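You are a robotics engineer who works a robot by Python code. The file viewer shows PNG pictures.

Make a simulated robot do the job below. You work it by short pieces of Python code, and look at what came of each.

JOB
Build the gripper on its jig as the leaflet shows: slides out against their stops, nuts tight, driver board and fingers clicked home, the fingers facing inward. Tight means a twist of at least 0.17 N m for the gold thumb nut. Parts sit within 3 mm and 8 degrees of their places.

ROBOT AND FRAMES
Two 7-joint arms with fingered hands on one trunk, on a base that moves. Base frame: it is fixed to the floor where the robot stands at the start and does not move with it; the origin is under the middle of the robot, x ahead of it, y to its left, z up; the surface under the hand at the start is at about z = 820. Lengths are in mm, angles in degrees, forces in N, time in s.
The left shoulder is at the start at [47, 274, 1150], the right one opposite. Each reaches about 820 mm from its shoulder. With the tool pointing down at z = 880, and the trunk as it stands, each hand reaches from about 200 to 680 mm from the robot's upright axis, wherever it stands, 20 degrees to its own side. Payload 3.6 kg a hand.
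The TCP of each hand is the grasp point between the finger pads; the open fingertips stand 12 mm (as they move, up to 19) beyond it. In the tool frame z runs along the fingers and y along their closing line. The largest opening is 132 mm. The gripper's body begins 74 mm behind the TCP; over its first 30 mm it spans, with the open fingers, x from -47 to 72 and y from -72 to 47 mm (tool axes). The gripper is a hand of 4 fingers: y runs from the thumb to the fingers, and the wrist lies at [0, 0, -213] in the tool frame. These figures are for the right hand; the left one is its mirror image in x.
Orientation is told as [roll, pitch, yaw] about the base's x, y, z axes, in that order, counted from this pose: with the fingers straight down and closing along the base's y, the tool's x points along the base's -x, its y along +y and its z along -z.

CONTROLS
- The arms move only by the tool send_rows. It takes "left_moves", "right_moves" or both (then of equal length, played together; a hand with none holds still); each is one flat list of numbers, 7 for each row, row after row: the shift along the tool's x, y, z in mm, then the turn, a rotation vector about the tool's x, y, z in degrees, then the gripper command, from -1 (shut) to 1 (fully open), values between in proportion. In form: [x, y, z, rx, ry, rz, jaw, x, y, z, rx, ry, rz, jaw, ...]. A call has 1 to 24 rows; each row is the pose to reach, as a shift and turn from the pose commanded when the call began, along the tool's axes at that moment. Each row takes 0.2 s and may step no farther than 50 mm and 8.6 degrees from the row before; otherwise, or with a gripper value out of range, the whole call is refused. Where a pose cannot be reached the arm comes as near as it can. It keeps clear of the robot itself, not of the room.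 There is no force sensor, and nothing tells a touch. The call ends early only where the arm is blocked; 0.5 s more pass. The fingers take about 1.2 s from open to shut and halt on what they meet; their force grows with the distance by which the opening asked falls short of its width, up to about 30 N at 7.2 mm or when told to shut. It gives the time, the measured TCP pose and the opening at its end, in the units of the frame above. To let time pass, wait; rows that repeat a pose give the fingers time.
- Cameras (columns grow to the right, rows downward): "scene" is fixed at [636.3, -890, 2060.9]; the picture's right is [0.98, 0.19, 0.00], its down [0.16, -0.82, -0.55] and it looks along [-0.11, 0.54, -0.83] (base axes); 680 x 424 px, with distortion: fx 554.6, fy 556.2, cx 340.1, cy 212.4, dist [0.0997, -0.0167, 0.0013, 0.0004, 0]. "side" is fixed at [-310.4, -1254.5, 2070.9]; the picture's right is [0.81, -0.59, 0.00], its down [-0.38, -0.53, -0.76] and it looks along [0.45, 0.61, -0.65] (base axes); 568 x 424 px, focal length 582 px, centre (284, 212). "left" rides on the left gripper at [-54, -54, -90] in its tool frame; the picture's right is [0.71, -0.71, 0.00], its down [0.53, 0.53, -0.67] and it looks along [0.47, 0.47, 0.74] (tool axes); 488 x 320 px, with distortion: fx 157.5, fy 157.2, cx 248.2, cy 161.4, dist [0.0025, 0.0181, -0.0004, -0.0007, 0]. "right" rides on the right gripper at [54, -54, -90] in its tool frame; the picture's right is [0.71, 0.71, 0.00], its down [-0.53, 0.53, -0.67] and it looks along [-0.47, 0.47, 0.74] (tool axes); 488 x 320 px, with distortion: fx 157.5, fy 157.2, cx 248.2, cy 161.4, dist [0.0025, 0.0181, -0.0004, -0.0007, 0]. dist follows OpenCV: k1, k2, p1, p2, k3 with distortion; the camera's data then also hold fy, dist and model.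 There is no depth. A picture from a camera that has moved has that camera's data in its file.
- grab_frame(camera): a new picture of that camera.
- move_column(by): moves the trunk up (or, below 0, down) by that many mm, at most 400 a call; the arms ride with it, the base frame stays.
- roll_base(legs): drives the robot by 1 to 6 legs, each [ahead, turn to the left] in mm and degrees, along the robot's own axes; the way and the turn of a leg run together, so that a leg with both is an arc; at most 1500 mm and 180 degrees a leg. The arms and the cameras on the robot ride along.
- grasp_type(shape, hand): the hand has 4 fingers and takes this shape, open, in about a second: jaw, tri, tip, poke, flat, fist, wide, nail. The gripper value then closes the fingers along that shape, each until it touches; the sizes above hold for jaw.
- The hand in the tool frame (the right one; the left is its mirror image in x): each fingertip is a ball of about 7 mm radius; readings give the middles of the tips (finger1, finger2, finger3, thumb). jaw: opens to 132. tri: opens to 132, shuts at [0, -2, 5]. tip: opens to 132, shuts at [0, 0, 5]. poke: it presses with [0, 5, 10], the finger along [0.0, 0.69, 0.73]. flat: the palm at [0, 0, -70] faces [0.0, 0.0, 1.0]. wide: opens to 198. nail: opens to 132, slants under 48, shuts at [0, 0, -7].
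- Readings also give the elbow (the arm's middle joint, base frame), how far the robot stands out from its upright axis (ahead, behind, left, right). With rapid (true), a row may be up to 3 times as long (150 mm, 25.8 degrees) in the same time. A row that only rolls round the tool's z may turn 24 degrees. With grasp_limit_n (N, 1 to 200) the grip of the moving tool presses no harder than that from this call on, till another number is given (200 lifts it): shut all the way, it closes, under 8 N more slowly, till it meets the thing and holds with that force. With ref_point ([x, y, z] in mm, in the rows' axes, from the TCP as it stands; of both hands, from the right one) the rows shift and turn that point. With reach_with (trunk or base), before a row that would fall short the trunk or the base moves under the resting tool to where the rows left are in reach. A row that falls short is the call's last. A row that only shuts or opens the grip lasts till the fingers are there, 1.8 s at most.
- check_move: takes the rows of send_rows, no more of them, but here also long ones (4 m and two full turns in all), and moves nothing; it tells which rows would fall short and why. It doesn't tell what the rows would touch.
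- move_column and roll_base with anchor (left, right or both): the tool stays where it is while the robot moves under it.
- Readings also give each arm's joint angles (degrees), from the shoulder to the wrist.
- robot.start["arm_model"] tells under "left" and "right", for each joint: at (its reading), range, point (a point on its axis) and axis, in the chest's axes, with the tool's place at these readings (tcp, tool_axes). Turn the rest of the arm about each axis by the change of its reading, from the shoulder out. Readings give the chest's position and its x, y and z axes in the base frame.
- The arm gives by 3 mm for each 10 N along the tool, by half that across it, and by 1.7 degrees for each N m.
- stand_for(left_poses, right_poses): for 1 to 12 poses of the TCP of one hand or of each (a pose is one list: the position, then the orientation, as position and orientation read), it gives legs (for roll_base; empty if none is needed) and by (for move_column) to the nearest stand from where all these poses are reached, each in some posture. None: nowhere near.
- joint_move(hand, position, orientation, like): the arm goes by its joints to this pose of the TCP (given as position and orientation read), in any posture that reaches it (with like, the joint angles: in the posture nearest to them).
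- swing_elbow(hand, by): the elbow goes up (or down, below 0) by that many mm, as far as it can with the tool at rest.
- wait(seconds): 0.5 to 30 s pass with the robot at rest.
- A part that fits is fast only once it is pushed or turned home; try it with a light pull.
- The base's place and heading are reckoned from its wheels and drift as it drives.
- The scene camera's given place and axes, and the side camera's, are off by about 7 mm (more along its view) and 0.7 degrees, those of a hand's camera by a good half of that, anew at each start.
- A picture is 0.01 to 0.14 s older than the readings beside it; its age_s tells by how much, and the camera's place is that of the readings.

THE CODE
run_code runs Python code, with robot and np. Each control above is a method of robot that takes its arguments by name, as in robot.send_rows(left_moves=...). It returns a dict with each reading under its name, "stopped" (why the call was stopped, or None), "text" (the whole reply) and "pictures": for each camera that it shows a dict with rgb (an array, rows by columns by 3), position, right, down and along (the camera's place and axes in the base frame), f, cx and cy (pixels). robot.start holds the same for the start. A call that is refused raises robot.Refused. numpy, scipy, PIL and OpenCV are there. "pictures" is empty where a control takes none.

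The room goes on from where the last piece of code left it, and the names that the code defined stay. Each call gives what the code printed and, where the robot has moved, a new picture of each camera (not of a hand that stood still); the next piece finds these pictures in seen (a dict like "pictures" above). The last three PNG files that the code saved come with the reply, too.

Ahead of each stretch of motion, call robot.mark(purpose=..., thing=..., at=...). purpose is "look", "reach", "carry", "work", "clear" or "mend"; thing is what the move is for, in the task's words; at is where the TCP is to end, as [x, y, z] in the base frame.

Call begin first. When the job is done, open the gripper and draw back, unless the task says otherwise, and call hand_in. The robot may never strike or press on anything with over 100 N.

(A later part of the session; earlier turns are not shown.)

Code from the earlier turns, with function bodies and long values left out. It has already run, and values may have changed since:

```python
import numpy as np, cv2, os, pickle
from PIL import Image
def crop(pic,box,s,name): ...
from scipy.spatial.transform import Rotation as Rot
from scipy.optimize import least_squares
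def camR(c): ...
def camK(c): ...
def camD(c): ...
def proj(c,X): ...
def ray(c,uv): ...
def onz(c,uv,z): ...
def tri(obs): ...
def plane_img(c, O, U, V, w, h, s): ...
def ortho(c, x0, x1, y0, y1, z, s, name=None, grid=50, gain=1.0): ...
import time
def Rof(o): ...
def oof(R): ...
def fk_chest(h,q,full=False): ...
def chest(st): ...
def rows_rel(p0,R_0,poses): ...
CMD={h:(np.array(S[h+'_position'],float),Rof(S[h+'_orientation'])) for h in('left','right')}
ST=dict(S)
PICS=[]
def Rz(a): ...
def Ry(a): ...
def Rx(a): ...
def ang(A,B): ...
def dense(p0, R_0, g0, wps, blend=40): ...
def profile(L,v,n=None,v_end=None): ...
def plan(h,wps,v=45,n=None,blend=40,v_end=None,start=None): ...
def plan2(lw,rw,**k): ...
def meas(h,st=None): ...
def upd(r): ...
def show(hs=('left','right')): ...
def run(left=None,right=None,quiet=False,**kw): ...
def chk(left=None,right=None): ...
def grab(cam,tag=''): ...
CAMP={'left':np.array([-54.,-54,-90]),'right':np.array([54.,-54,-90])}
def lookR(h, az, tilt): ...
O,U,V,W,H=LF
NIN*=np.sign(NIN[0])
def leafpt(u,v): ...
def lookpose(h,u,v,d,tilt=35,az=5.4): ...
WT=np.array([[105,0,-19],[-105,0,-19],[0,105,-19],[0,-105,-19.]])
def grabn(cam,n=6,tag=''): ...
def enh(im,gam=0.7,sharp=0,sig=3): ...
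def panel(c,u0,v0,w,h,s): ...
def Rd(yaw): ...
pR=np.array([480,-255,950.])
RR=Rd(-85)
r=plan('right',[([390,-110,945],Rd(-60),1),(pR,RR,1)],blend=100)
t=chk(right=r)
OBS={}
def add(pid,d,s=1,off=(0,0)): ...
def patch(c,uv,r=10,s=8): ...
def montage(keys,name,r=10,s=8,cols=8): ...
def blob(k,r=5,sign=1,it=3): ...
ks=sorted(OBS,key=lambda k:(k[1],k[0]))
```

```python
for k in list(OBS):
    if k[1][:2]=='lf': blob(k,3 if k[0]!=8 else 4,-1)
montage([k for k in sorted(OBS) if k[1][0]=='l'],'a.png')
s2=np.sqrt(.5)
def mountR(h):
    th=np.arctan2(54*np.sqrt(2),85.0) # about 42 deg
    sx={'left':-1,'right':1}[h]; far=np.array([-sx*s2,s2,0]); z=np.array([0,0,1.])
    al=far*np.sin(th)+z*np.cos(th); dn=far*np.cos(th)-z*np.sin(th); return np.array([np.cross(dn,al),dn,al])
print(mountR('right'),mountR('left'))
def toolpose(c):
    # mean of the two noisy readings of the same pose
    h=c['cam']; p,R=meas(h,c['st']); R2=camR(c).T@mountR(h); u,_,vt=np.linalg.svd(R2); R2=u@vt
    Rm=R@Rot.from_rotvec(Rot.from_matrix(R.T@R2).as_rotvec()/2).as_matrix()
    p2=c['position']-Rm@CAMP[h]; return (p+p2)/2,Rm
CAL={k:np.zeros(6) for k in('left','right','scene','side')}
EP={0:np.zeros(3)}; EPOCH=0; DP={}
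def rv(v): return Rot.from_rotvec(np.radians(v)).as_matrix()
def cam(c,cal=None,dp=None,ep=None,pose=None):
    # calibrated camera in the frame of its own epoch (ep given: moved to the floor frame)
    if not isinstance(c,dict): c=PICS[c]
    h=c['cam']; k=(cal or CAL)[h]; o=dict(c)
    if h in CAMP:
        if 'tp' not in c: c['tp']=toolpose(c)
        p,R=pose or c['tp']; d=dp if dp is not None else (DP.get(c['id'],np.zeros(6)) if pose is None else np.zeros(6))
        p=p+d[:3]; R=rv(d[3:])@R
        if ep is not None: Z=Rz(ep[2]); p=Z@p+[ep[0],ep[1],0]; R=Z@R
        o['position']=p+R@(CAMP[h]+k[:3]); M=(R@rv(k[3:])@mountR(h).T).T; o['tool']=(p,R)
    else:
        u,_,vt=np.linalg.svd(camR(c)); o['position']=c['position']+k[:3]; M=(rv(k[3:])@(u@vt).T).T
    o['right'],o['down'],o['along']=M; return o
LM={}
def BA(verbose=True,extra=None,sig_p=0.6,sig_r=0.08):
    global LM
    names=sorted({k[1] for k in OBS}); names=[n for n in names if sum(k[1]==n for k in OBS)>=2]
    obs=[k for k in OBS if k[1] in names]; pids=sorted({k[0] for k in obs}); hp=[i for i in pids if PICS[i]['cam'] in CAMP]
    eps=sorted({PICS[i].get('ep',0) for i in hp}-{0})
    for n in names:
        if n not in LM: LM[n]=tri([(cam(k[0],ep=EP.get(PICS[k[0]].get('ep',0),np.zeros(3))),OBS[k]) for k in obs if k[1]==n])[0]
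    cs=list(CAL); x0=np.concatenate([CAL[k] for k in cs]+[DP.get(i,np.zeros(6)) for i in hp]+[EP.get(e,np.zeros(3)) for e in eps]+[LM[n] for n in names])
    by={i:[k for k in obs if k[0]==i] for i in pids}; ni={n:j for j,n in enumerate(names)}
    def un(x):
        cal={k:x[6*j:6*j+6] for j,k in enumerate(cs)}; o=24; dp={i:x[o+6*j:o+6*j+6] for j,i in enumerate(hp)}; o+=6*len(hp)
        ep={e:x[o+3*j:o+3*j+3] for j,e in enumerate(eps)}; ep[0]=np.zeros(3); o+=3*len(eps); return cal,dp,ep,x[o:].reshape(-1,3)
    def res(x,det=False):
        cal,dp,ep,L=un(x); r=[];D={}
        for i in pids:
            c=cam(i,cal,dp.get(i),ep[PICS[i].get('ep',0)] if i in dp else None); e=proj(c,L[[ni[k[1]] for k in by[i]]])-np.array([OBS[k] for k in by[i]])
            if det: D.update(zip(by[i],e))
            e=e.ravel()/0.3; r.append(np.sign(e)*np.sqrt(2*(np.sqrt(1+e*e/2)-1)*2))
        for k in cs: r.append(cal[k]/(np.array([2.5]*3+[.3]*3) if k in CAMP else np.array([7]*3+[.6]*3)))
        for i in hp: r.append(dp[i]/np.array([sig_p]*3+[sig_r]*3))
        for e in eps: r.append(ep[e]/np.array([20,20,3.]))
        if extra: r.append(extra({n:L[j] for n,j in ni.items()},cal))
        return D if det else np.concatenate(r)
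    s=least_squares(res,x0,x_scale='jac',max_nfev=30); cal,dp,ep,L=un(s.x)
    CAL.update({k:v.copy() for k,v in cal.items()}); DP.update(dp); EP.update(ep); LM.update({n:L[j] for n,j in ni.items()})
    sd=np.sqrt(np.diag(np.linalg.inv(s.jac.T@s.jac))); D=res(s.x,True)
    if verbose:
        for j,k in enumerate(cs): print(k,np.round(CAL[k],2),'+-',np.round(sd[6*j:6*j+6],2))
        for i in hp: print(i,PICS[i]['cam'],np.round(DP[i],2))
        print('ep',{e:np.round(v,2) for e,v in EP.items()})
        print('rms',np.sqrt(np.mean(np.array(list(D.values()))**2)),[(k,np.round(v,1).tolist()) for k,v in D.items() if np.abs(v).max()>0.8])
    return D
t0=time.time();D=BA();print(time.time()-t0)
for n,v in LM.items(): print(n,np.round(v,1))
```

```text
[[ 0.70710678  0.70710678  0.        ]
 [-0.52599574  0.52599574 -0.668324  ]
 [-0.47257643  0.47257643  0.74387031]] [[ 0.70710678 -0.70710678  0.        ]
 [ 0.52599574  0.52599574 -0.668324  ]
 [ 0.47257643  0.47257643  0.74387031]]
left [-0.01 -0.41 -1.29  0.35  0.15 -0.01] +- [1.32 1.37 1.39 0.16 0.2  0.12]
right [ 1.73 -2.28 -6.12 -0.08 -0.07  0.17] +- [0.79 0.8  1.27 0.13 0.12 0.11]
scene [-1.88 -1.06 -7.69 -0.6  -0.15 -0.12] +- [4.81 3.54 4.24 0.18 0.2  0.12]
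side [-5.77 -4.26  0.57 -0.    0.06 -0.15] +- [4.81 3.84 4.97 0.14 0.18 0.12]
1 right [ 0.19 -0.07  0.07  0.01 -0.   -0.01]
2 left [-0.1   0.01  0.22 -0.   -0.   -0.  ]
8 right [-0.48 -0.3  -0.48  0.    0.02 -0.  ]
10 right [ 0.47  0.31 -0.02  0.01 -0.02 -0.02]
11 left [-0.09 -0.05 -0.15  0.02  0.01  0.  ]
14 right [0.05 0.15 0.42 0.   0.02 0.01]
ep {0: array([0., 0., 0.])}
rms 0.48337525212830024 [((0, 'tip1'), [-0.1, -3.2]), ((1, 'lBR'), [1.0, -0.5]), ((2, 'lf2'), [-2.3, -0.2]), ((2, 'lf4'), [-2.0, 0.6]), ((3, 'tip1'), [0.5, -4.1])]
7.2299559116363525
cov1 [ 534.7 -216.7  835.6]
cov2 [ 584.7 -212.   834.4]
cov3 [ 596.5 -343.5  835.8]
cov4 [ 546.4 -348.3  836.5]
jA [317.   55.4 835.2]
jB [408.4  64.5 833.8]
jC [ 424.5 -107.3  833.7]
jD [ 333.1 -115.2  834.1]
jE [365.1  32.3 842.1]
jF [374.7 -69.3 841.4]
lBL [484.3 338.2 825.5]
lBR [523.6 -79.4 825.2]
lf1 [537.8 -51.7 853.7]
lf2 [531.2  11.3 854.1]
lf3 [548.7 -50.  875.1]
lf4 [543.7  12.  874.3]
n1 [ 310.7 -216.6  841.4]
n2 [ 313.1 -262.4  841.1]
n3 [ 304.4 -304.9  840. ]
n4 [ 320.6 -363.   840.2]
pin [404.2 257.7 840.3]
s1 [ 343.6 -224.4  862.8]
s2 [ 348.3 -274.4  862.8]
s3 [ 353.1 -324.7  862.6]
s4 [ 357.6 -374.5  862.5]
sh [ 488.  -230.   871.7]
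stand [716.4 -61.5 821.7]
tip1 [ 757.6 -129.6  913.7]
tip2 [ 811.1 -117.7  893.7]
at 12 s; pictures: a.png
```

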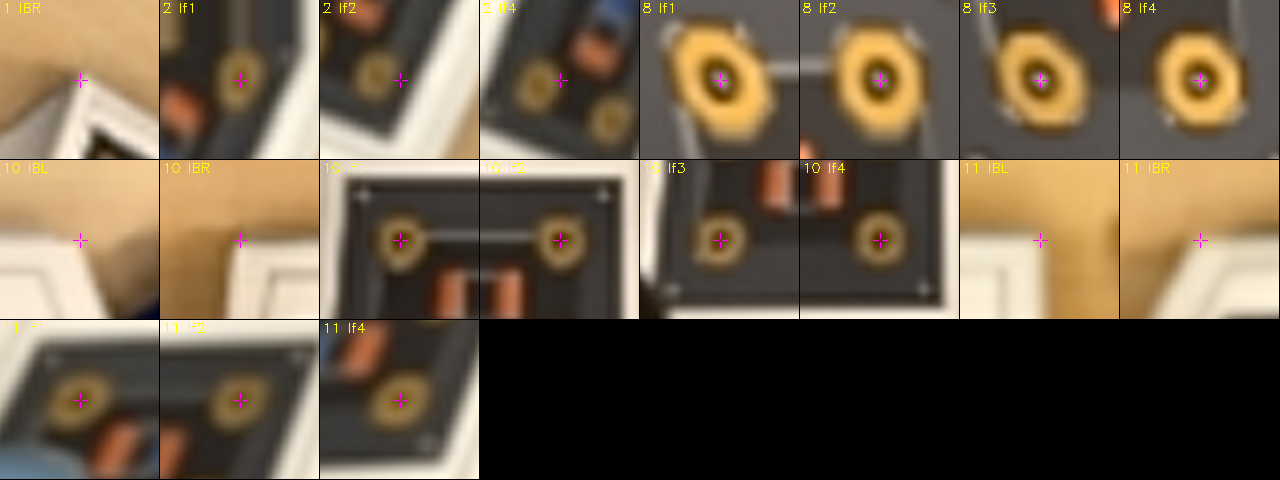

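```python
OBS[(2,'lf2')]+=(-3.1,-.4); OBS[(2,'lf4')]+=(-2.8,.6); OBS.pop((14,'tip1')); LM.pop('tip1'); OBS.pop((1,'lBR'))
D=BA(False)
Q=np.array([LM[n] for n in('lf1','lf2','lf3','lf4','lBL','lBR')]); U2=LM['lBR']-LM['lBL']; U2[2]=0; U2/=np.linalg.norm(U2)
hz=np.array([-U2[1],U2[0],0]); V2=-(hz*np.cos(np.radians(60))+np.array([0,0,1])*np.sin(np.radians(60))); O2=LM['lBL']-V2*297
print(np.round((Q-O2)@np.cross(U2,V2),1))
rect={i:plane_img(cam(i),O2,U2,V2,420,297,2) for i in(1,2,8,9,10,11)}
def nrm(im,sg):
    g=np.log(im.astype(np.float32).mean(2)+15); return cv2.GaussianBlur(g,(0,0),sg)
def automatch(ref,others,pre,rect,O_,U_,V_,s=2,r=26,sr=14,thr=.9,nmax=40,md=45,sg=2.2):
    g=nrm(rect[ref],sg); pts=cv2.goodFeaturesToTrack(g,nmax*2,0.02,md,blockSize=15).reshape(-1,2).astype(int); n=0
    for j,(x,y) in enumerate(pts):
        if min(x,y)<r+sr or x>=g.shape[1]-r-sr or y>=g.shape[0]-r-sr: continue
        T=g[y-r:y+r+1,x-r:x+r+1]; got={}
        if (rect[ref][y-r:y+r+1,x-r:x+r+1].sum(2)==0).any(): continue
        for o in others:
            W_=nrm(rect[o],sg)[y-r-sr:y+r+sr+1,x-r-sr:x+r+sr+1]; m=cv2.matchTemplate(W_,T,cv2.TM_CCOEFF_NORMED); _,mv,_,(a,b)=cv2.minMaxLoc(m)
            if mv<thr or min(a,b)==0 or max(a,b)==2*sr: continue
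            hx=m[b,a-1]-2*m[b,a]+m[b,a+1]; hy=m[b-1,a]-2*m[b,a]+m[b+1,a]
            if max(hx,hy)>-0.004: continue
            got[o]=(x+a-sr+(m[b,a-1]-m[b,a+1])/(2*hx),y+b-sr+(m[b-1,a]-m[b+1,a])/(2*hy))
        if got:
            got[ref]=(x,y); n+=1
            for o,(a,b) in got.items(): OBS[(o,'%s%d'%(pre,j))]=proj(cam(o),O_+U_*(a+.5)/s+V_*(b+.5)/s)
    return n
print(automatch(8,[1,2,9,10,11],'La',rect,O2,U2,V2),automatch(9,[2,8,10,11],'Lb',rect,O2,U2,V2))
def planar(L,cal):
    X=np.array([v for n,v in L.items() if n[:2] in('La','Lb','lf')]); X=X-X.mean(0); nn=np.linalg.svd(X,full_matrices=False)[2][2]; nn*=np.sign(nn[2])
    r=[X@nn/0.2]
    for grp in(('jA','jB','jC','jD'),('s1','s2','s3','s4'),('jE','jF')):
        z=np.array([L[n][2] for n in grp]); r.append((z-z.mean())/0.15)
    return np.concatenate(r)
t0=time.time();D=BA(extra=planar);print(time.time()-t0)
for n,v in LM.items():
    if n[0]!='L': print(n,np.round(v,1))
```

```text
[ 0.8  0.8  0.1  0.9 -0.  -0.1]
31 24
left [-0.54 -1.13 -0.19  0.27  0.3  -0.  ] +- [0.67 0.69 0.93 0.08 0.09 0.09]
right [ 2.31 -2.75 -6.09 -0.16 -0.15  0.07] +- [0.56 0.58 0.98 0.08 0.09 0.08]
scene [ 0.08  0.41 -7.48 -0.66 -0.07 -0.08] +- [4.46 3.3  4.14 0.17 0.19 0.1 ]
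side [-1.88 -3.26 -0.93 -0.01  0.11 -0.06] +- [4.56 3.51 4.82 0.13 0.16 0.11]
1 right [ 0.1  -0.11  0.1   0.02 -0.03  0.04]
2 left [-0.12 -0.06  0.19  0.    0.01 -0.  ]
8 right [-0.39 -0.04 -0.39  0.02 -0.03 -0.02]
9 left [ 0.1  -0.53 -0.22  0.04  0.01  0.02]
10 right [ 0.56  0.17 -0.31 -0.02  0.05 -0.05]
11 left [-0.07  0.43  0.03 -0.02 -0.    0.01]
14 right [-0.17  0.16  0.67  0.01 -0.01  0.04]
ep {0: array([0., 0., 0.])}
rms 0.1352809943722638 []
10.12610936164856
cov1 [ 534.6 -216.3  835.3]
cov2 [ 584.6 -211.5  834.3]
cov3 [ 596.4 -343.   836. ]
cov4 [ 546.4 -348.   836.6]
jA [316.6  55.7 834. ]
jB [407.9  64.4 833.9]
jC [ 424.1 -107.2  833.9]
jD [ 332.8 -115.2  834. ]
jE [364.8  32.4 841.6]
jF [374.3 -69.3 841.6]
lBL [483.9 338.9 825.1]
lBR [523.1 -78.8 824.8]
lf1 [537.7 -51.3 853.5]
lf2 [531.8  11.5 853.5]
lf3 [549.6 -50.2 874.3]
lf4 [543.7  12.5 874.2]
n1 [ 310.4 -216.5  841.4]
n2 [ 312.8 -262.2  841. ]
n3 [ 304.3 -304.9  840.4]
n4 [ 320.6 -362.9  840.6]
pin [403.8 258.3 839.7]
s1 [ 343.4 -224.3  862.8]
s2 [ 348.1 -274.2  862.8]
s3 [ 352.9 -324.5  862.8]
s4 [ 357.6 -374.4  862.8]
sh [ 487.6 -229.6  871.9]
stand [716.  -60.5 822.1]
tip2 [ 811.  -116.4  892. ]
tip1 [ 760.8 -123.8  891.1]
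at 12 s; pictures: none, as the robot has not moved
```

```python
robot.mark(purpose='reach',thing='base plate',at=[790,-190,835])
rr=robot.grasp_type(shape='jaw',hand='right'); upd(rr)
rr=robot.roll_base(legs=[[0,52]],anchor='right'); upd(rr); print(rr['text'])
EPOCH=1
_grab=grab
def grab(cam_,tag=''):
    c=_grab(cam_,tag); c['ep']=EPOCH; return c
for h in CMD: CMD[h]=meas(h)
cr=grabn('right',4,'turned'); print(cr['id'])
```

```text
t: 18.7
left_position: [28.6, 459.3, 947.8]
left_orientation: [0.2, -0.2, -90.0]
left_grip_width: 195.8
left_shape: wide
left_fingertips: [[-104.4, 0.2, -18.0], [-0.7, 103.8, -18.8], [103.9, 0.4, -18.0], [0.6, -105.1, -20.1]]
left_joint angles: [89.2, 99.7, -88.2, 135.1, -80.5, 75.7, -167.9]
left_elbow: [-251.4, 489.3, 1229.8]
right_position: [479.8, -247.7, 949.7]
right_orientation: [0.1, -0.1, -83.9]
right_grip_width: 131.4
right_shape: jaw
right_fingertips: [[73.2, 0.1, 4.8], [-0.5, 72.5, 4.7], [-72.8, -0.3, 5.1], [-0.5, -72.6, 4.9]]
right_joint angles: [47.1, 135.7, -63.7, 141.7, 108.7, -58.2, 53.8]
right_elbow: [327.6, -448.5, 1306.5]
trunk travel left (down, up): [-399.0, 276.0]
robot x, y, heading: [17.6, -25.9, 39.8]
stands out: [409.0, 259.0, 644.0, 599.0]
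chest position: [24.9, -19.1, 1122.2]
chest axes: [[0.7677, 0.6396, -0.0386], [-0.6401, 0.7683, -0.0001], [0.0296, 0.0248, 0.9993]]
cut short: leg 1
15
at 19 s; pictures: scene, right, left, side
```

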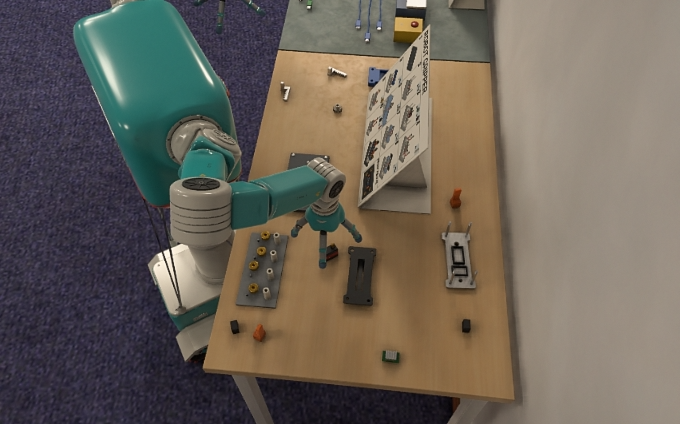

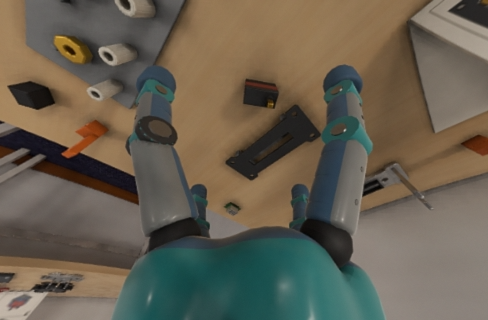

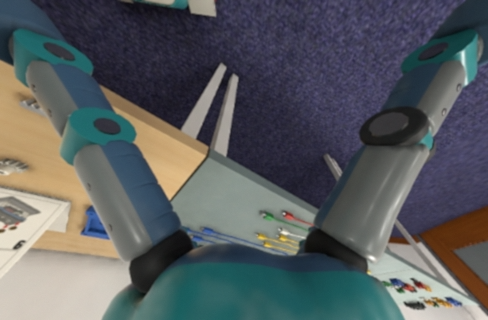

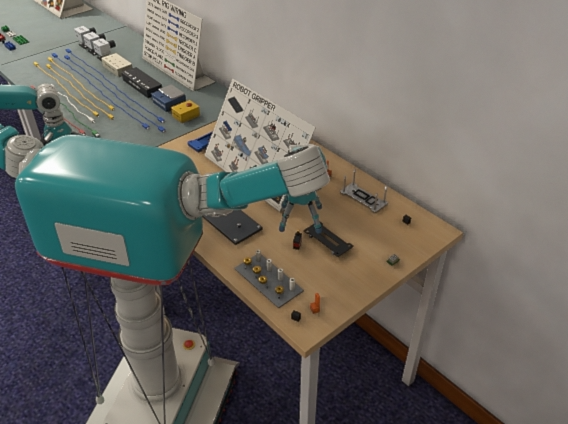

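```python
print(rr['stopped'],rr.get('cut short'))
def relook(pid,names,ep=None,refs=None,r=6,sr=6,thr=.8):
    # match landmarks into picture pid by warping a patch from a reference picture (level plane at the landmark)
    c=cam(pid,ep=ep if ep is not None else EP.get(PICS[pid].get('ep',0),np.zeros(3))); out=[]
    G=c.get('f32',c['rgb'].astype(np.float32)).mean(2).astype(np.float32)
    for n in names:
        uv=proj(c,LM[n])
        if not(r<uv[0]<G.shape[1]-r and r<uv[1]<G.shape[0]-r): continue
        best=None
        for (i,m) in list(OBS):
            if m!=n or i==pid or (refs and i not in refs): continue
            c2=cam(i,ep=EP.get(PICS[i].get('ep',0),np.zeros(3))); G2=c2.get('f32',c2['rgb'].astype(np.float32)).mean(2).astype(np.float32)
            s=4; g=np.arange(-r*s,r*s+1)/s; X,Y=np.meshgrid(g,g)
            W3=onz(c,np.c_[X.ravel()+uv[0],Y.ravel()+uv[1]],LM[n][2]); q=(proj(c2,W3)-proj(c2,LM[n])+OBS[(i,n)]).astype(np.float32)
            if not np.isfinite(q).all(): continue
            T=cv2.remap(G2,q[:,0].reshape(X.shape),q[:,1].reshape(X.shape),cv2.INTER_CUBIC)
            g2=np.arange(-(r+sr)*s,(r+sr)*s+1)/s; X2,Y2=np.meshgrid(g2,g2)
            Wd=cv2.remap(G,(X2+uv[0]).astype(np.float32),(Y2+uv[1]).astype(np.float32),cv2.INTER_CUBIC)
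            m_=cv2.matchTemplate(Wd,T,cv2.TM_CCOEFF_NORMED); _,mv,_,(a,b)=cv2.minMaxLoc(m_)
            if min(a,b)==0 or max(a,b)==m_.shape[0]-1: continue
            da=(m_[b,a-1]-m_[b,a+1])/(2*(m_[b,a-1]-2*m_[b,a]+m_[b,a+1])); db=(m_[b-1,a]-m_[b+1,a])/(2*(m_[b-1,a]-2*m_[b,a]+m_[b+1,a]))
            if best is None or mv>best[0]: best=(mv,uv+np.array([a+da,b+db])/s-sr)
        if best and best[0]>thr: OBS[(pid,n)]=best[1]; out.append((n,round(best[0],2),np.round(best[1]-uv,1).tolist()))
    return out
EP[1]=np.zeros(3)
print(relook(15,['cov1','cov2','cov3','cov4','sh','stand','s3','s4','n4'],refs=[14],sr=8))
D=BA(extra=planar)
e1=onz(cam(0),(204.2,368.7),820); e2=onz(cam(0),(278,50),820); print(e1,e2,onz(cam(1),(820/3,0),820),onz(cam(2),(622/3,595/3),820))
print('strut top',tri([(cam(1),(421.7,49.3)),(cam(3),(175.7,271.4))]))
ortho(cam(12),720,870,-290,-70,826,6,'a.png',grid=10)
```

```text
None leg 1
[('cov1', 0.89, [4.4, -1.9]), ('cov2', 0.97, [4.3, -1.7]), ('cov3', 1.0, [3.1, -1.2]), ('cov4', 0.98, [3.7, -0.7]), ('sh', 0.97, [4.6, -2.4]), ('stand', 0.99, [5.7, -3.0]), ('s3', 0.98, [5.0, -0.8])]
left [-0.54 -1.16 -0.19  0.27  0.31  0.01] +- [0.67 0.69 0.93 0.08 0.09 0.09]
right [ 2.32 -2.82 -6.14 -0.17 -0.13  0.08] +- [0.56 0.58 0.98 0.08 0.09 0.08]
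scene [ 0.44  0.59 -7.12 -0.67 -0.05 -0.09] +- [4.45 3.29 4.12 0.17 0.19 0.1 ]
side [-1.72 -3.2  -0.67 -0.01  0.13 -0.06] +- [4.55 3.5  4.81 0.13 0.16 0.11]
1 right [ 0.12 -0.1   0.05  0.01 -0.02  0.04]
2 left [-0.13 -0.05  0.18  0.01  0.01 -0.  ]
8 right [-0.36 -0.04 -0.44  0.02 -0.02 -0.03]
9 left [ 0.08 -0.55 -0.21  0.04  0.01  0.02]
10 right [ 0.54  0.19 -0.4  -0.02  0.05 -0.05]
11 left [-0.07  0.45  0.02 -0.02 -0.    0.01]
14 right [-0.16  0.14  0.49 -0.01  0.01  0.04]
15 right [ 0.   -0.    0.37  0.02 -0.03 -0.  ]
ep {0: array([0., 0., 0.]), 1: array([ 0.39, -1.22, -0.51])}
rms 0.13802745599511176 [((10, 'cov4'), [0.2, 0.9])]
[ 264.69415298 -563.9800237   820.        ] [165.52104838 474.72848484 820.        ] [ 238.91825079 -362.51699422  820.        ] [163.63373194 481.83522358 820.        ]
strut top (array([ 107.02706683, -141.22513227,  874.01491932]), [array([-8.9, -5.6]), array([-3.7, -5.1])])
at 19 s; pictures: a.png
```

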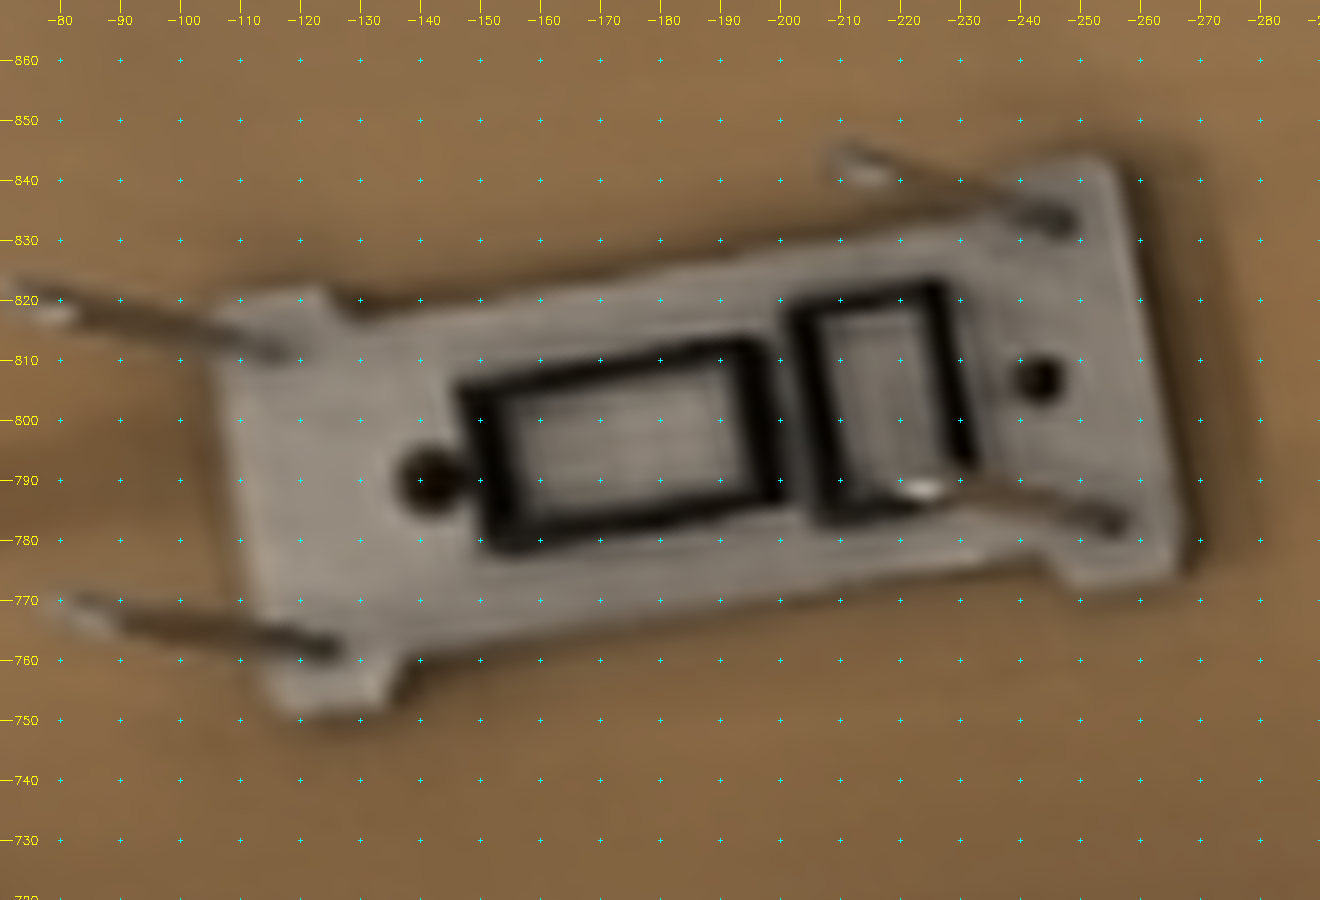

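```python
def toEp(p,e=None):
    e=EP[EPOCH] if e is None else e; return Rz(-e[2])@(np.asarray(p,float)-[e[0],e[1],0])
def toFl(p,e=None):
    e=EP[EPOCH] if e is None else e; return Rz(e[2])@np.asarray(p,float)+[e[0],e[1],0]
bp=toEp([797.5,-186,0]); RR=Rd(-125.7)
r=plan('right',[(bp+[-90,-22,940],RR,1),(bp+[0,0,922],RR,1)],blend=80)
t=chk(right=r+[(bp+[0,0,836],RR,1)])
if 'every row' in t:
    run(right=r)
    cr=grabn('right',4,'base0'); print(cr['id'],ST['right_elbow'],ST['chest position'])
    crop(enh(cr['rgb'],.8),(120,0,380,260),5,'a.png')
```

```text
every row is in reach
right t 21.1 pos [ 801.4 -177.5  922.5] ori [0.1, 0.1, -125.5] w 131.4 | meas-cmd [2.7 0.1 0.5] [ 0.  -0.1  0.2] q [64.8, 74.4, -58.2, 49.9, 90.5, -90.0, 64.7]
16 [534.1, -294.3, 1135.4] [25.2, -19.1, 1122.6]
at 21 s; pictures: scene, right, side, a.png
```

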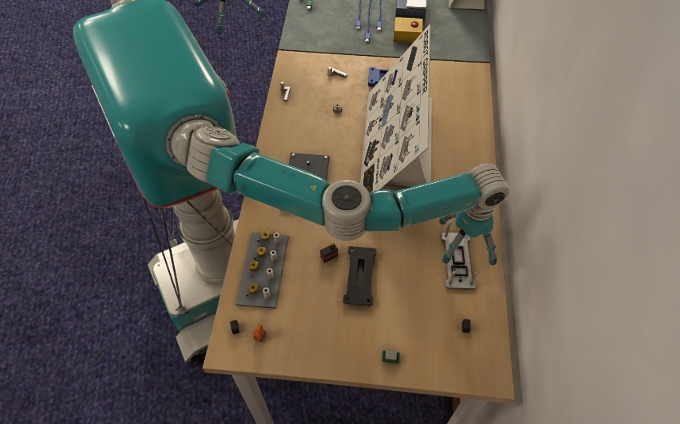

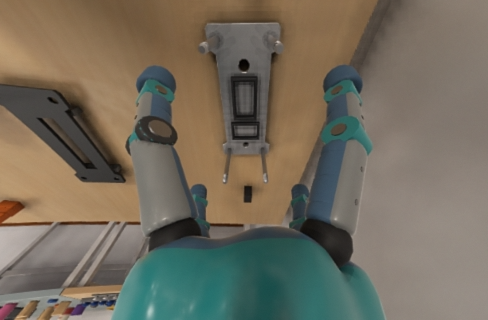

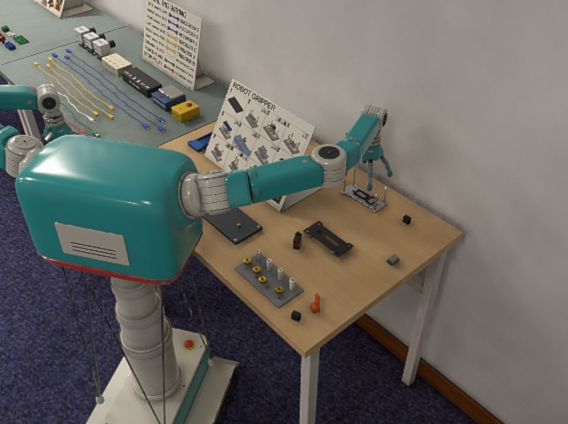

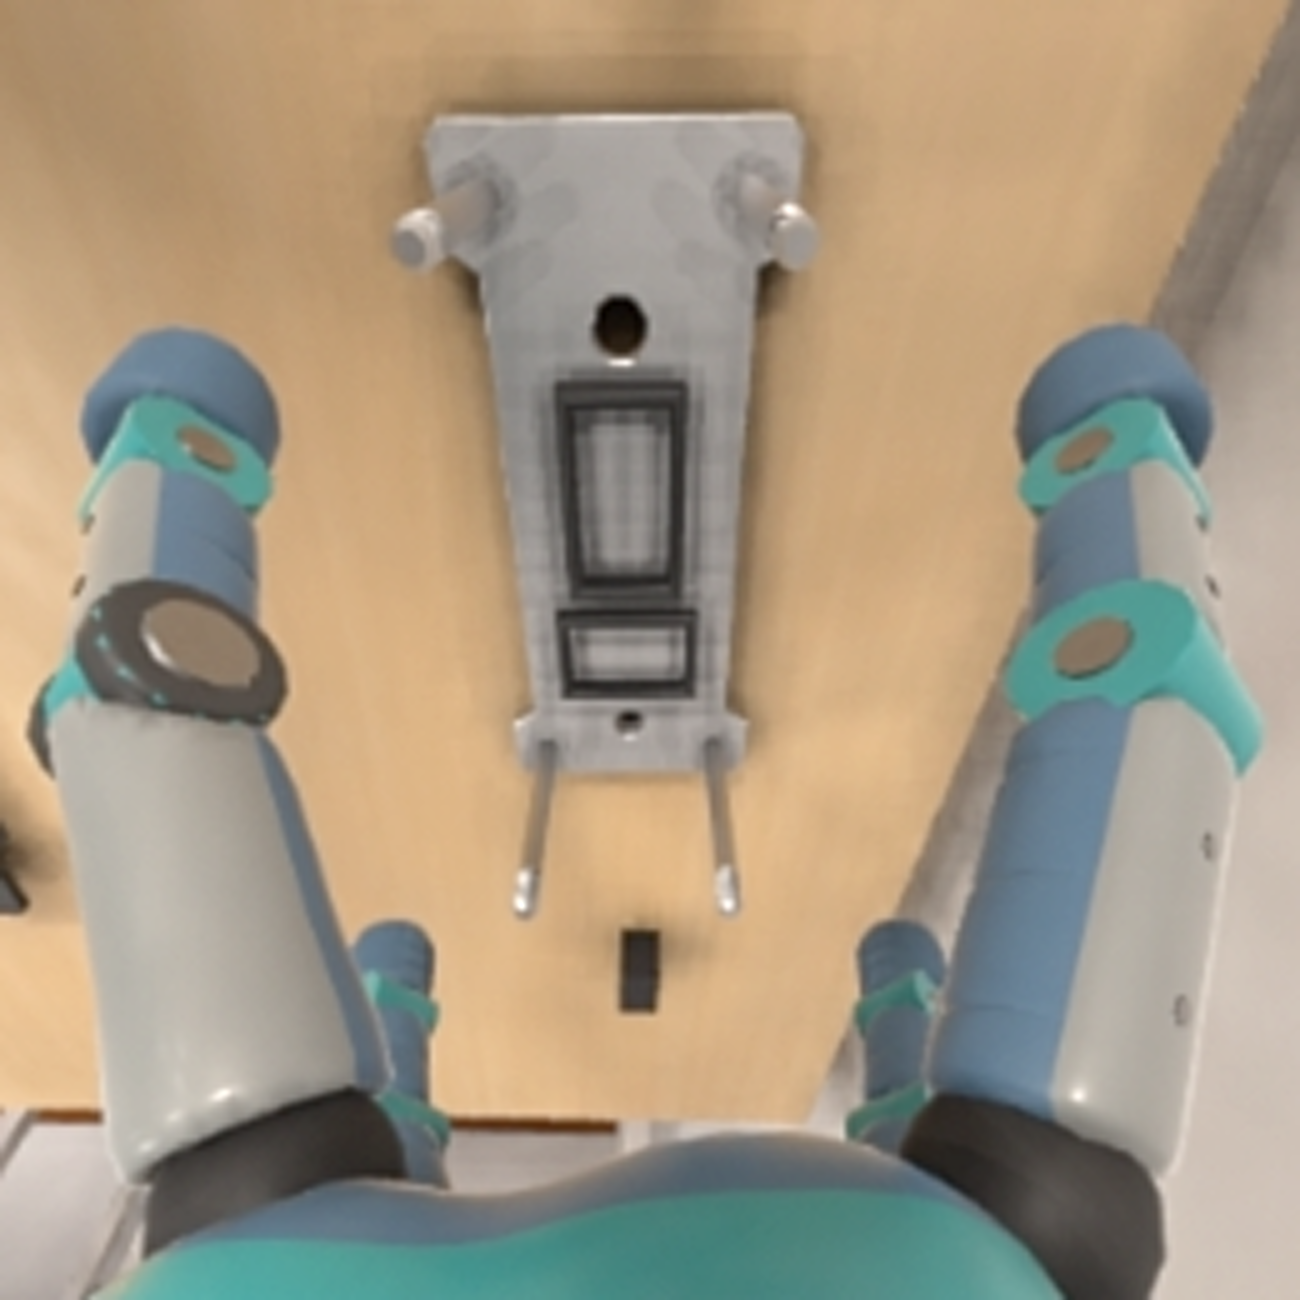

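```python
def T4(x,y,z,yaw): return (np.array([x,y,z],float),Rz(yaw))
def app(T,X): return np.asarray(X,float)@T[1].T+T[0]
def circ(c,r,n=32,ax=None):
    a=np.linspace(0,2*np.pi,n+1); return np.array(c,float)+np.c_[r*np.cos(a),r*np.sin(a),0*a]
def rectl(x0,x1,y0,y1,z): return np.array([[x0,y0,z],[x1,y0,z],[x1,y1,z],[x0,y1,z],[x0,y0,z]],float)
def boxl(x0,x1,y0,y1,z0,z1): return [rectl(x0,x1,y0,y1,z0),rectl(x0,x1,y0,y1,z1)]+[np.array([[x,y,z0],[x,y,z1]],float) for x in(x0,x1) for y in(y0,y1)]
def sphl(c,X,r):
    d=X-c['position']; L=np.linalg.norm(d); d=d/L; a=np.cross(d,[.3,.5,.8]); a/=np.linalg.norm(a); b=np.cross(d,a); t=np.linspace(0,2*np.pi,33)[:,None]
    return X-d*r*r/L+r*np.sqrt(1-(r/L)**2)*(a*np.cos(t)+b*np.sin(t))
def view(c,box,s,name=None,lines=(),lines2=(),gam=.8,ticks=10,lines3=()):
    x0,y0,x1,y1=[int(v) for v in box]; x0=max(x0,0);y0=max(y0,0)
    im=cv2.resize(c.get('f32',c['rgb'].astype(np.float32))[y0:y1,x0:x1],None,fx=s,fy=s,interpolation=cv2.INTER_CUBIC)
    im=np.ascontiguousarray(enh(np.clip(im,0,255),gam))
    for LL,col in((lines,(0,255,0)),(lines2,(255,0,255)),(lines3,(0,200,255))):
        for l in LL:
            l=np.asarray(l,float)
            if len(l)<10 and len(l)>1: l=np.concatenate([np.linspace(l[i],l[i+1],6) for i in range(len(l)-1)])
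            q=(proj(c,l)-[x0,y0]+.5)*s-.5; q=q[np.isfinite(q).all(1)]; q=q[(np.abs(q)<2e4).all(1)]
            if len(q)==1: cv2.drawMarker(im,tuple(int(round(v)) for v in q[0]),col,cv2.MARKER_CROSS,9,1)
            elif len(q): cv2.polylines(im,[np.round(q*16).astype(np.int32)],False,col,1,cv2.LINE_AA,4)
    if ticks:
        for x in range(-(-x0//ticks)*ticks,x1,ticks): X=int((x-x0+.5)*s); cv2.line(im,(X,0),(X,6),(255,255,0)); cv2.putText(im,str(x),(X-11,18),0,.38,(255,255,0))
        for y in range(-(-y0//ticks)*ticks,y1,ticks): Y=int((y-y0+.5)*s); cv2.line(im,(0,Y),(6,Y),(255,255,0)); cv2.putText(im,str(y),(8,Y+4),0,.38,(255,255,0))
    if name: Image.fromarray(im).save(name)
    return im
def tipsW(c):
    p,R=c['tool']; return p+np.array(c['st'][c['cam']+'_fingertips'])@R.T
def px(d,s,off=(0,0)): return {n:np.array([(x+.5)/s-.5+off[0],(y+.5)/s-.5+off[1]]) for n,(x,y) in d.items()}
c=cam(16)
ob=px(dict(t1=(413,243),t2=(796,238),t3=(524,910),t4=(729,908),hF=(620,330),hE=(628,722)),5,(120,0))
def mdl(x):
    T=T4(x[0],x[1],820,x[2]); H=x[3]; t=x[4]
    return app(T,[[-66,-25,H],[-66,25,H],[66,-25,H],[66,25,H],[-44,0,t],[58,0,t]])
s=least_squares(lambda x:(proj(c,mdl(x))-np.array(list(ob.values()))).ravel(),[799,-178,-81,72,6]); print(s.x,np.round(s.fun,2))
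def baseL(t=6,H=72):
    o=[(-76,-35),(-56,-35),(-56,-29),(56,-29),(56,-35),(76,-35),(76,35),(56,35),(56,29),(-56,29),(-56,35),(-76,35),(-76,-35)]
    L=[np.array([[o[i][0],o[i][1],t],[o[i+1][0],o[i+1][1],t]],float) for i in range(12)]+[circ([-44,0,t],5.5),circ([58,0,t],4)]
    for a in(-66,66):
        for b in(-25,25): L+=[np.array([[a,b,t],[a,b,H]],float),circ([a,b,H],2)]
    return L
TB=T4(s.x[0],s.x[1],820,s.x[2])
view(c,(120,0,380,260),5,'a.png',[app(TB,l) for l in baseL(s.x[4],s.x[3])],[sphl(c,X,7) for X in tipsW(c)])
c=cam(2); view(c,(110,30,390,240),5,'b.png',[],[sphl(c,X,7) for X in tipsW(c)])
```

```text
[ 796.1062011  -178.70683329  -80.19604292   73.0406158     7.59655427] [-0.26 -0.05  0.22  0.39 -0.01 -0.23  0.11 -0.12 -0.15 -0.39  0.2   0.21]
at 21 s; pictures: a.png, b.png
```

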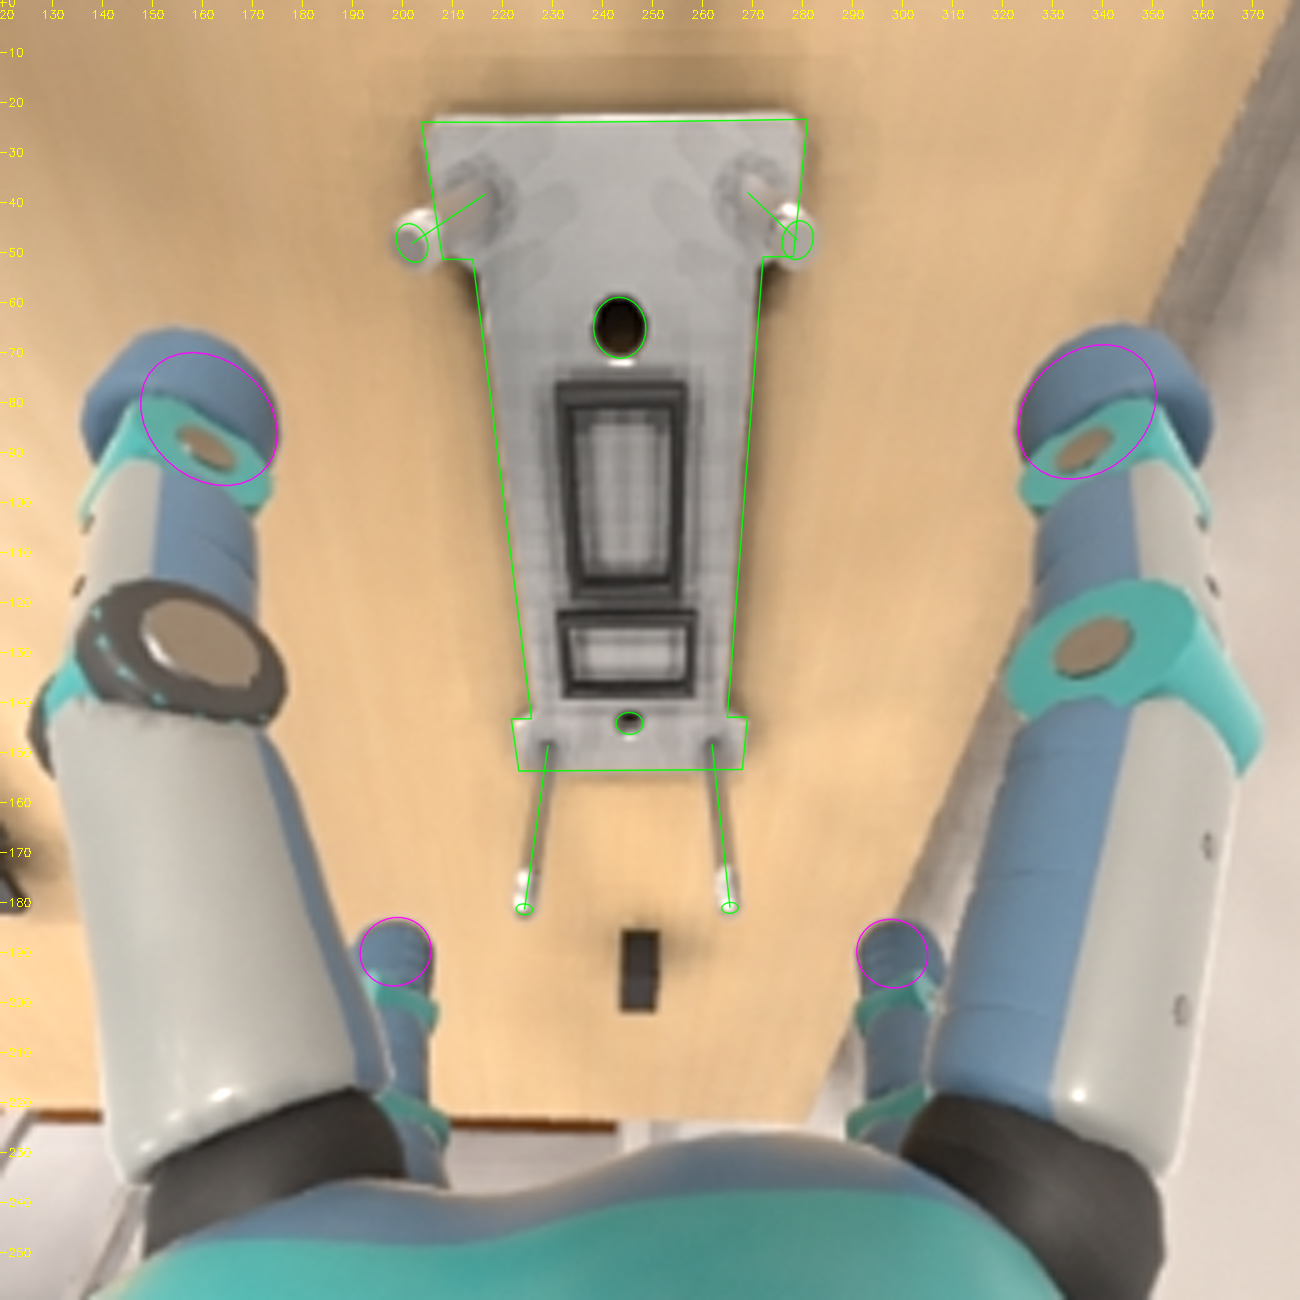

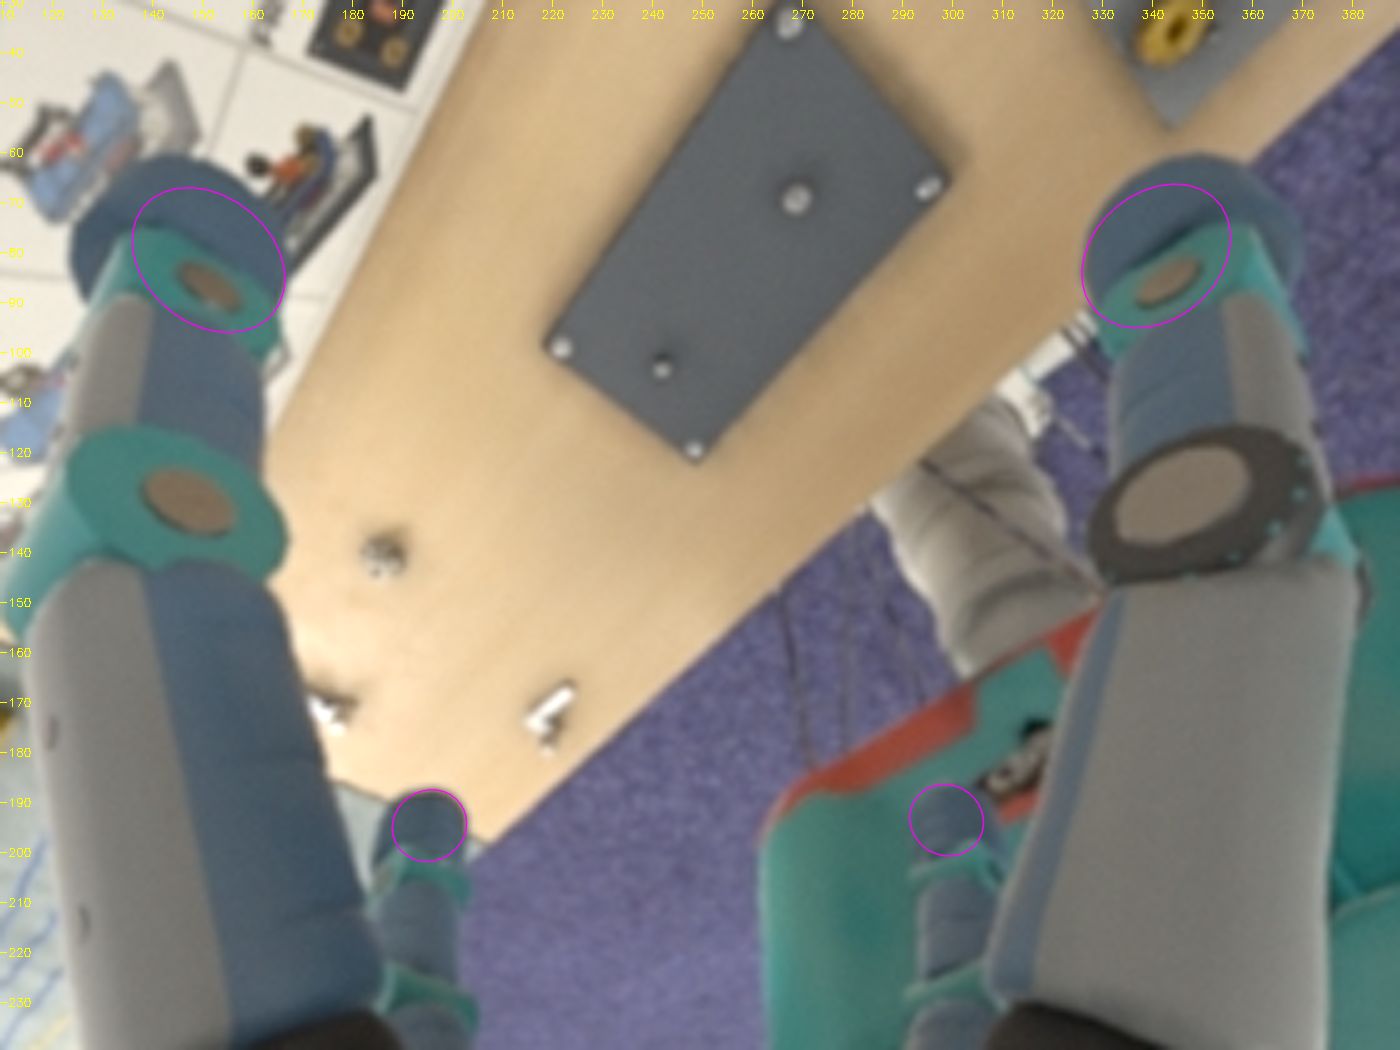

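```python
def gw(w,mx=132.): return float(np.clip(-1+2*w/mx,-1,1))
_grab2=grab
def grab(cam_,tag=''):
    c=_grab2(cam_,tag); c['cmd']=CMD.get(cam_); return c
PICS[16]['cmd']=CMD['right']
def tocmd(c,p,R):
    # a TCP pose in the frame of picture c -> the pose to command
    tp,tR=c['tool']; cp,cR=c['cmd']; return np.asarray(p,float)+cp-tp,(cR@tR.T)@R
c=cam(16); print(c['tool'][0],oof(c['tool'][1]))
p,R=tocmd(c,[796.1,-178.7,858],Rd(-80.2-45))
run(right=plan('right',[(p+[0,0,35],R,gw(106)),(p,R,gw(106))],v=25))
print(ST['right_fingertips'])
cr=grabn('right',4,'base1'); c=cam(cr['id']); print(c['id'],c['tool'][0],oof(c['tool'][1]))
view(c,(120,0,380,260),5,'a.png',[app(TB,l) for l in baseL(7.6,73)],[sphl(c,X,7) for X in tipsW(c)]);
```

```text
[ 800.79501151 -177.5243636   922.72613863] [ 5.19559465e-02  1.02784232e-01 -1.25556681e+02]
right t 22.6 pos [ 795.1 -178.1  857.4] ori [0.2, 0.1, -125.5] w 100.4 | meas-cmd [1.1 0.7 0.1] [ 0.  -0.3 -0.2] q [57.4, 72.4, -57.5, 51.7, 90.3, -82.8, 65.9]
[[56.0, 0.0, 6.0], [-0.4, 55.7, 6.3], [-56.5, -0.1, 5.3], [-0.3, -57.7, 5.7]]
17 [ 795.14703227 -178.07038376  857.27914319] [ 1.83234158e-01  1.22094893e-01 -1.25542239e+02]
at 23 s; pictures: scene, right, side, a.png
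```

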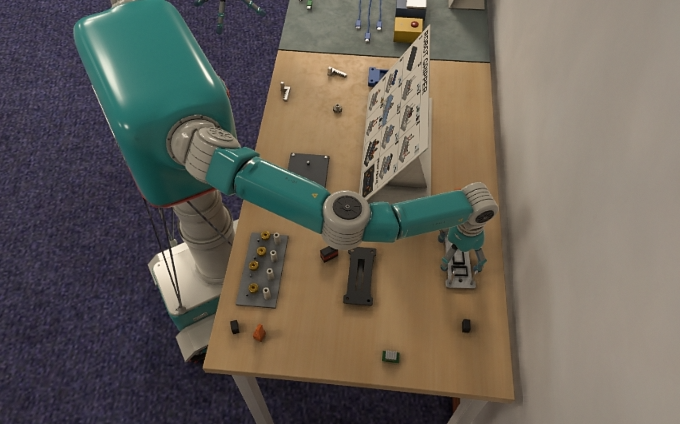

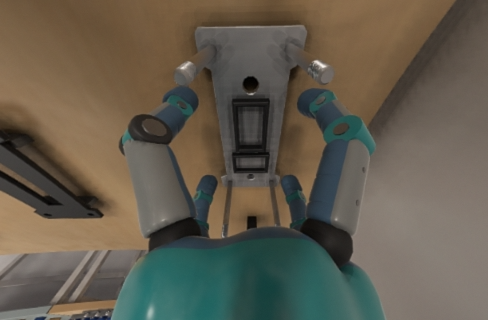

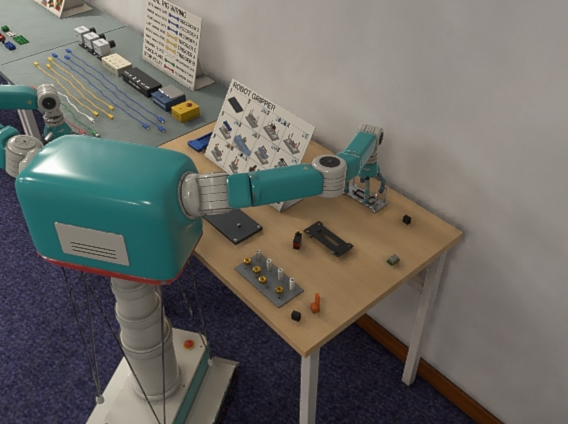

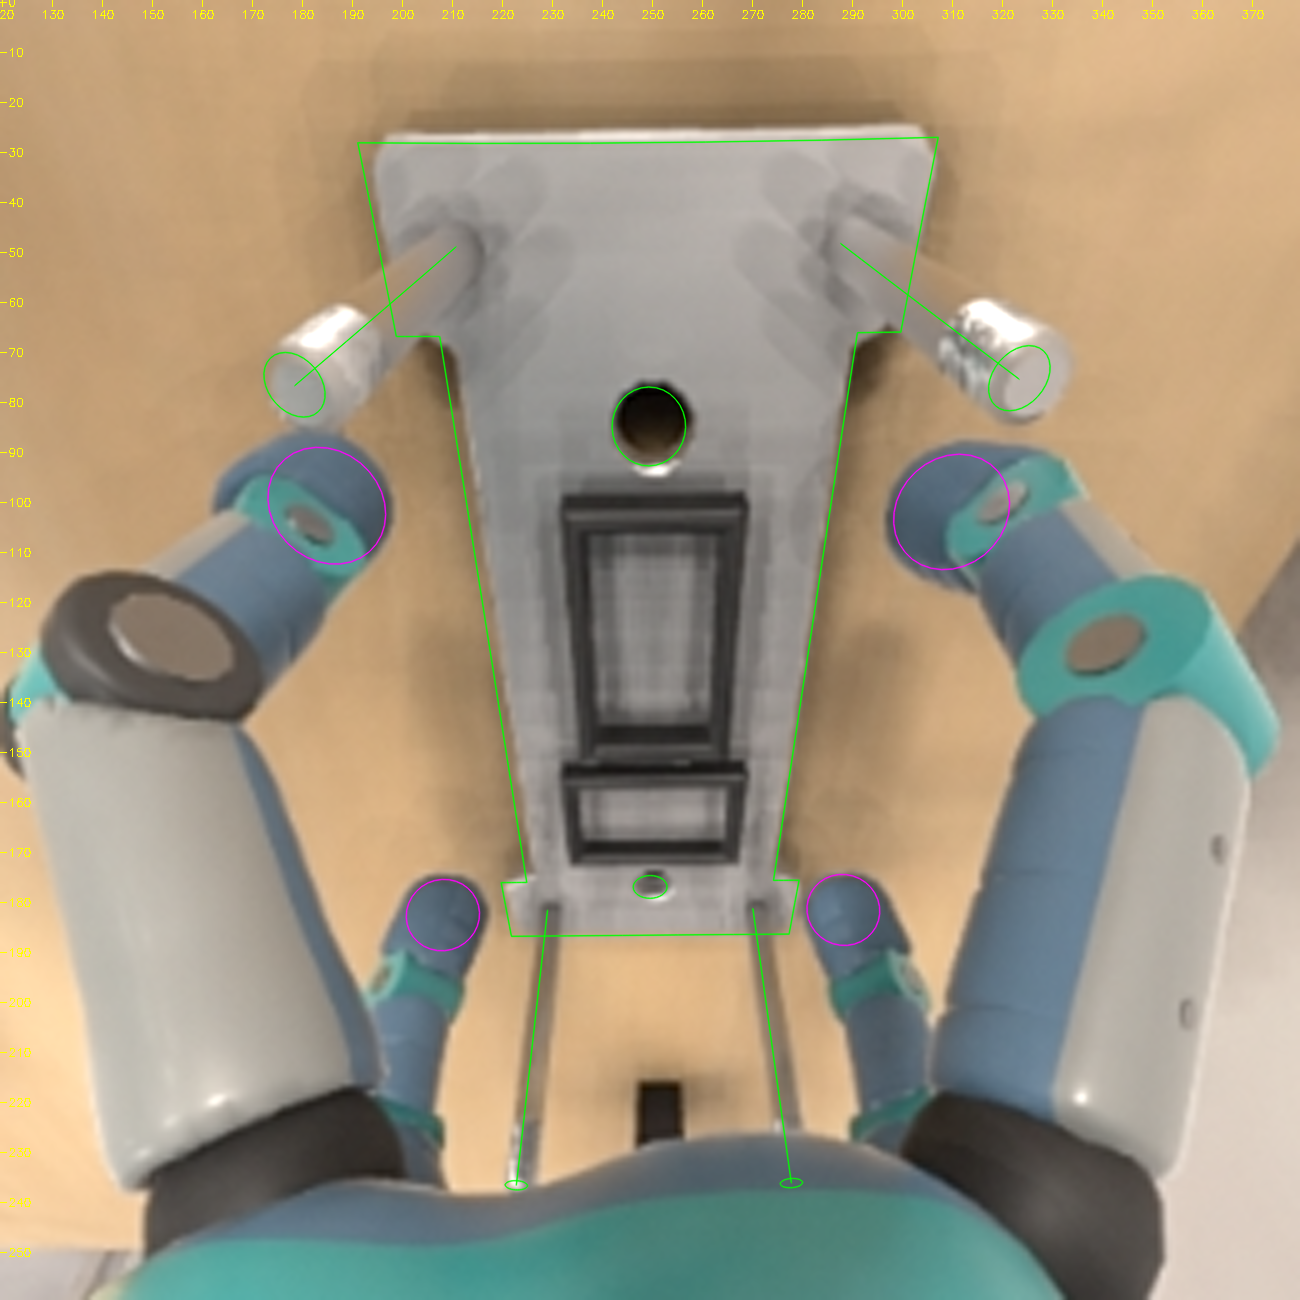

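```python
p,R=tocmd(c,[796.4,-178.3,833.2],Rd(-125.2))
rows=plan('right',[(p,R,gw(106))],v=12)
run(right=rows+[(p,R,-1)],grasp_limit_n=25)
print(ST['right_fingertips'])
cr=grabn('right',4,'base2'); c=cam(cr['id']); print(c['id'],c['tool'][0],oof(c['tool'][1]))
view(c,(120,0,380,260),5,'a.png',[app(TB,l) for l in baseL(7.6,73)],[sphl(c,X,7) for X in tipsW(c)]);
```

```text
right t 25.6 pos [ 794.9 -180.1  837. ] ori [-0.1, -0.2, -125.3] w 70.4 | meas-cmd [-0.4 -1.1  3.8] [-0.1 -0.1 -0.3] q [56.0, 70.3, -57.5, 49.1, 90.0, -81.2, 64.2]
[[42.7, 0.1, 4.6], [0.1, 43.3, 4.6], [-41.6, -0.5, 4.9], [-0.3, -39.7, 3.6]]
18 [ 794.0511348  -179.24885145  837.44044896] [-1.45545630e-01 -1.24742866e-01 -1.25273211e+02]
at 26 s; pictures: scene, right, side, a.png
```

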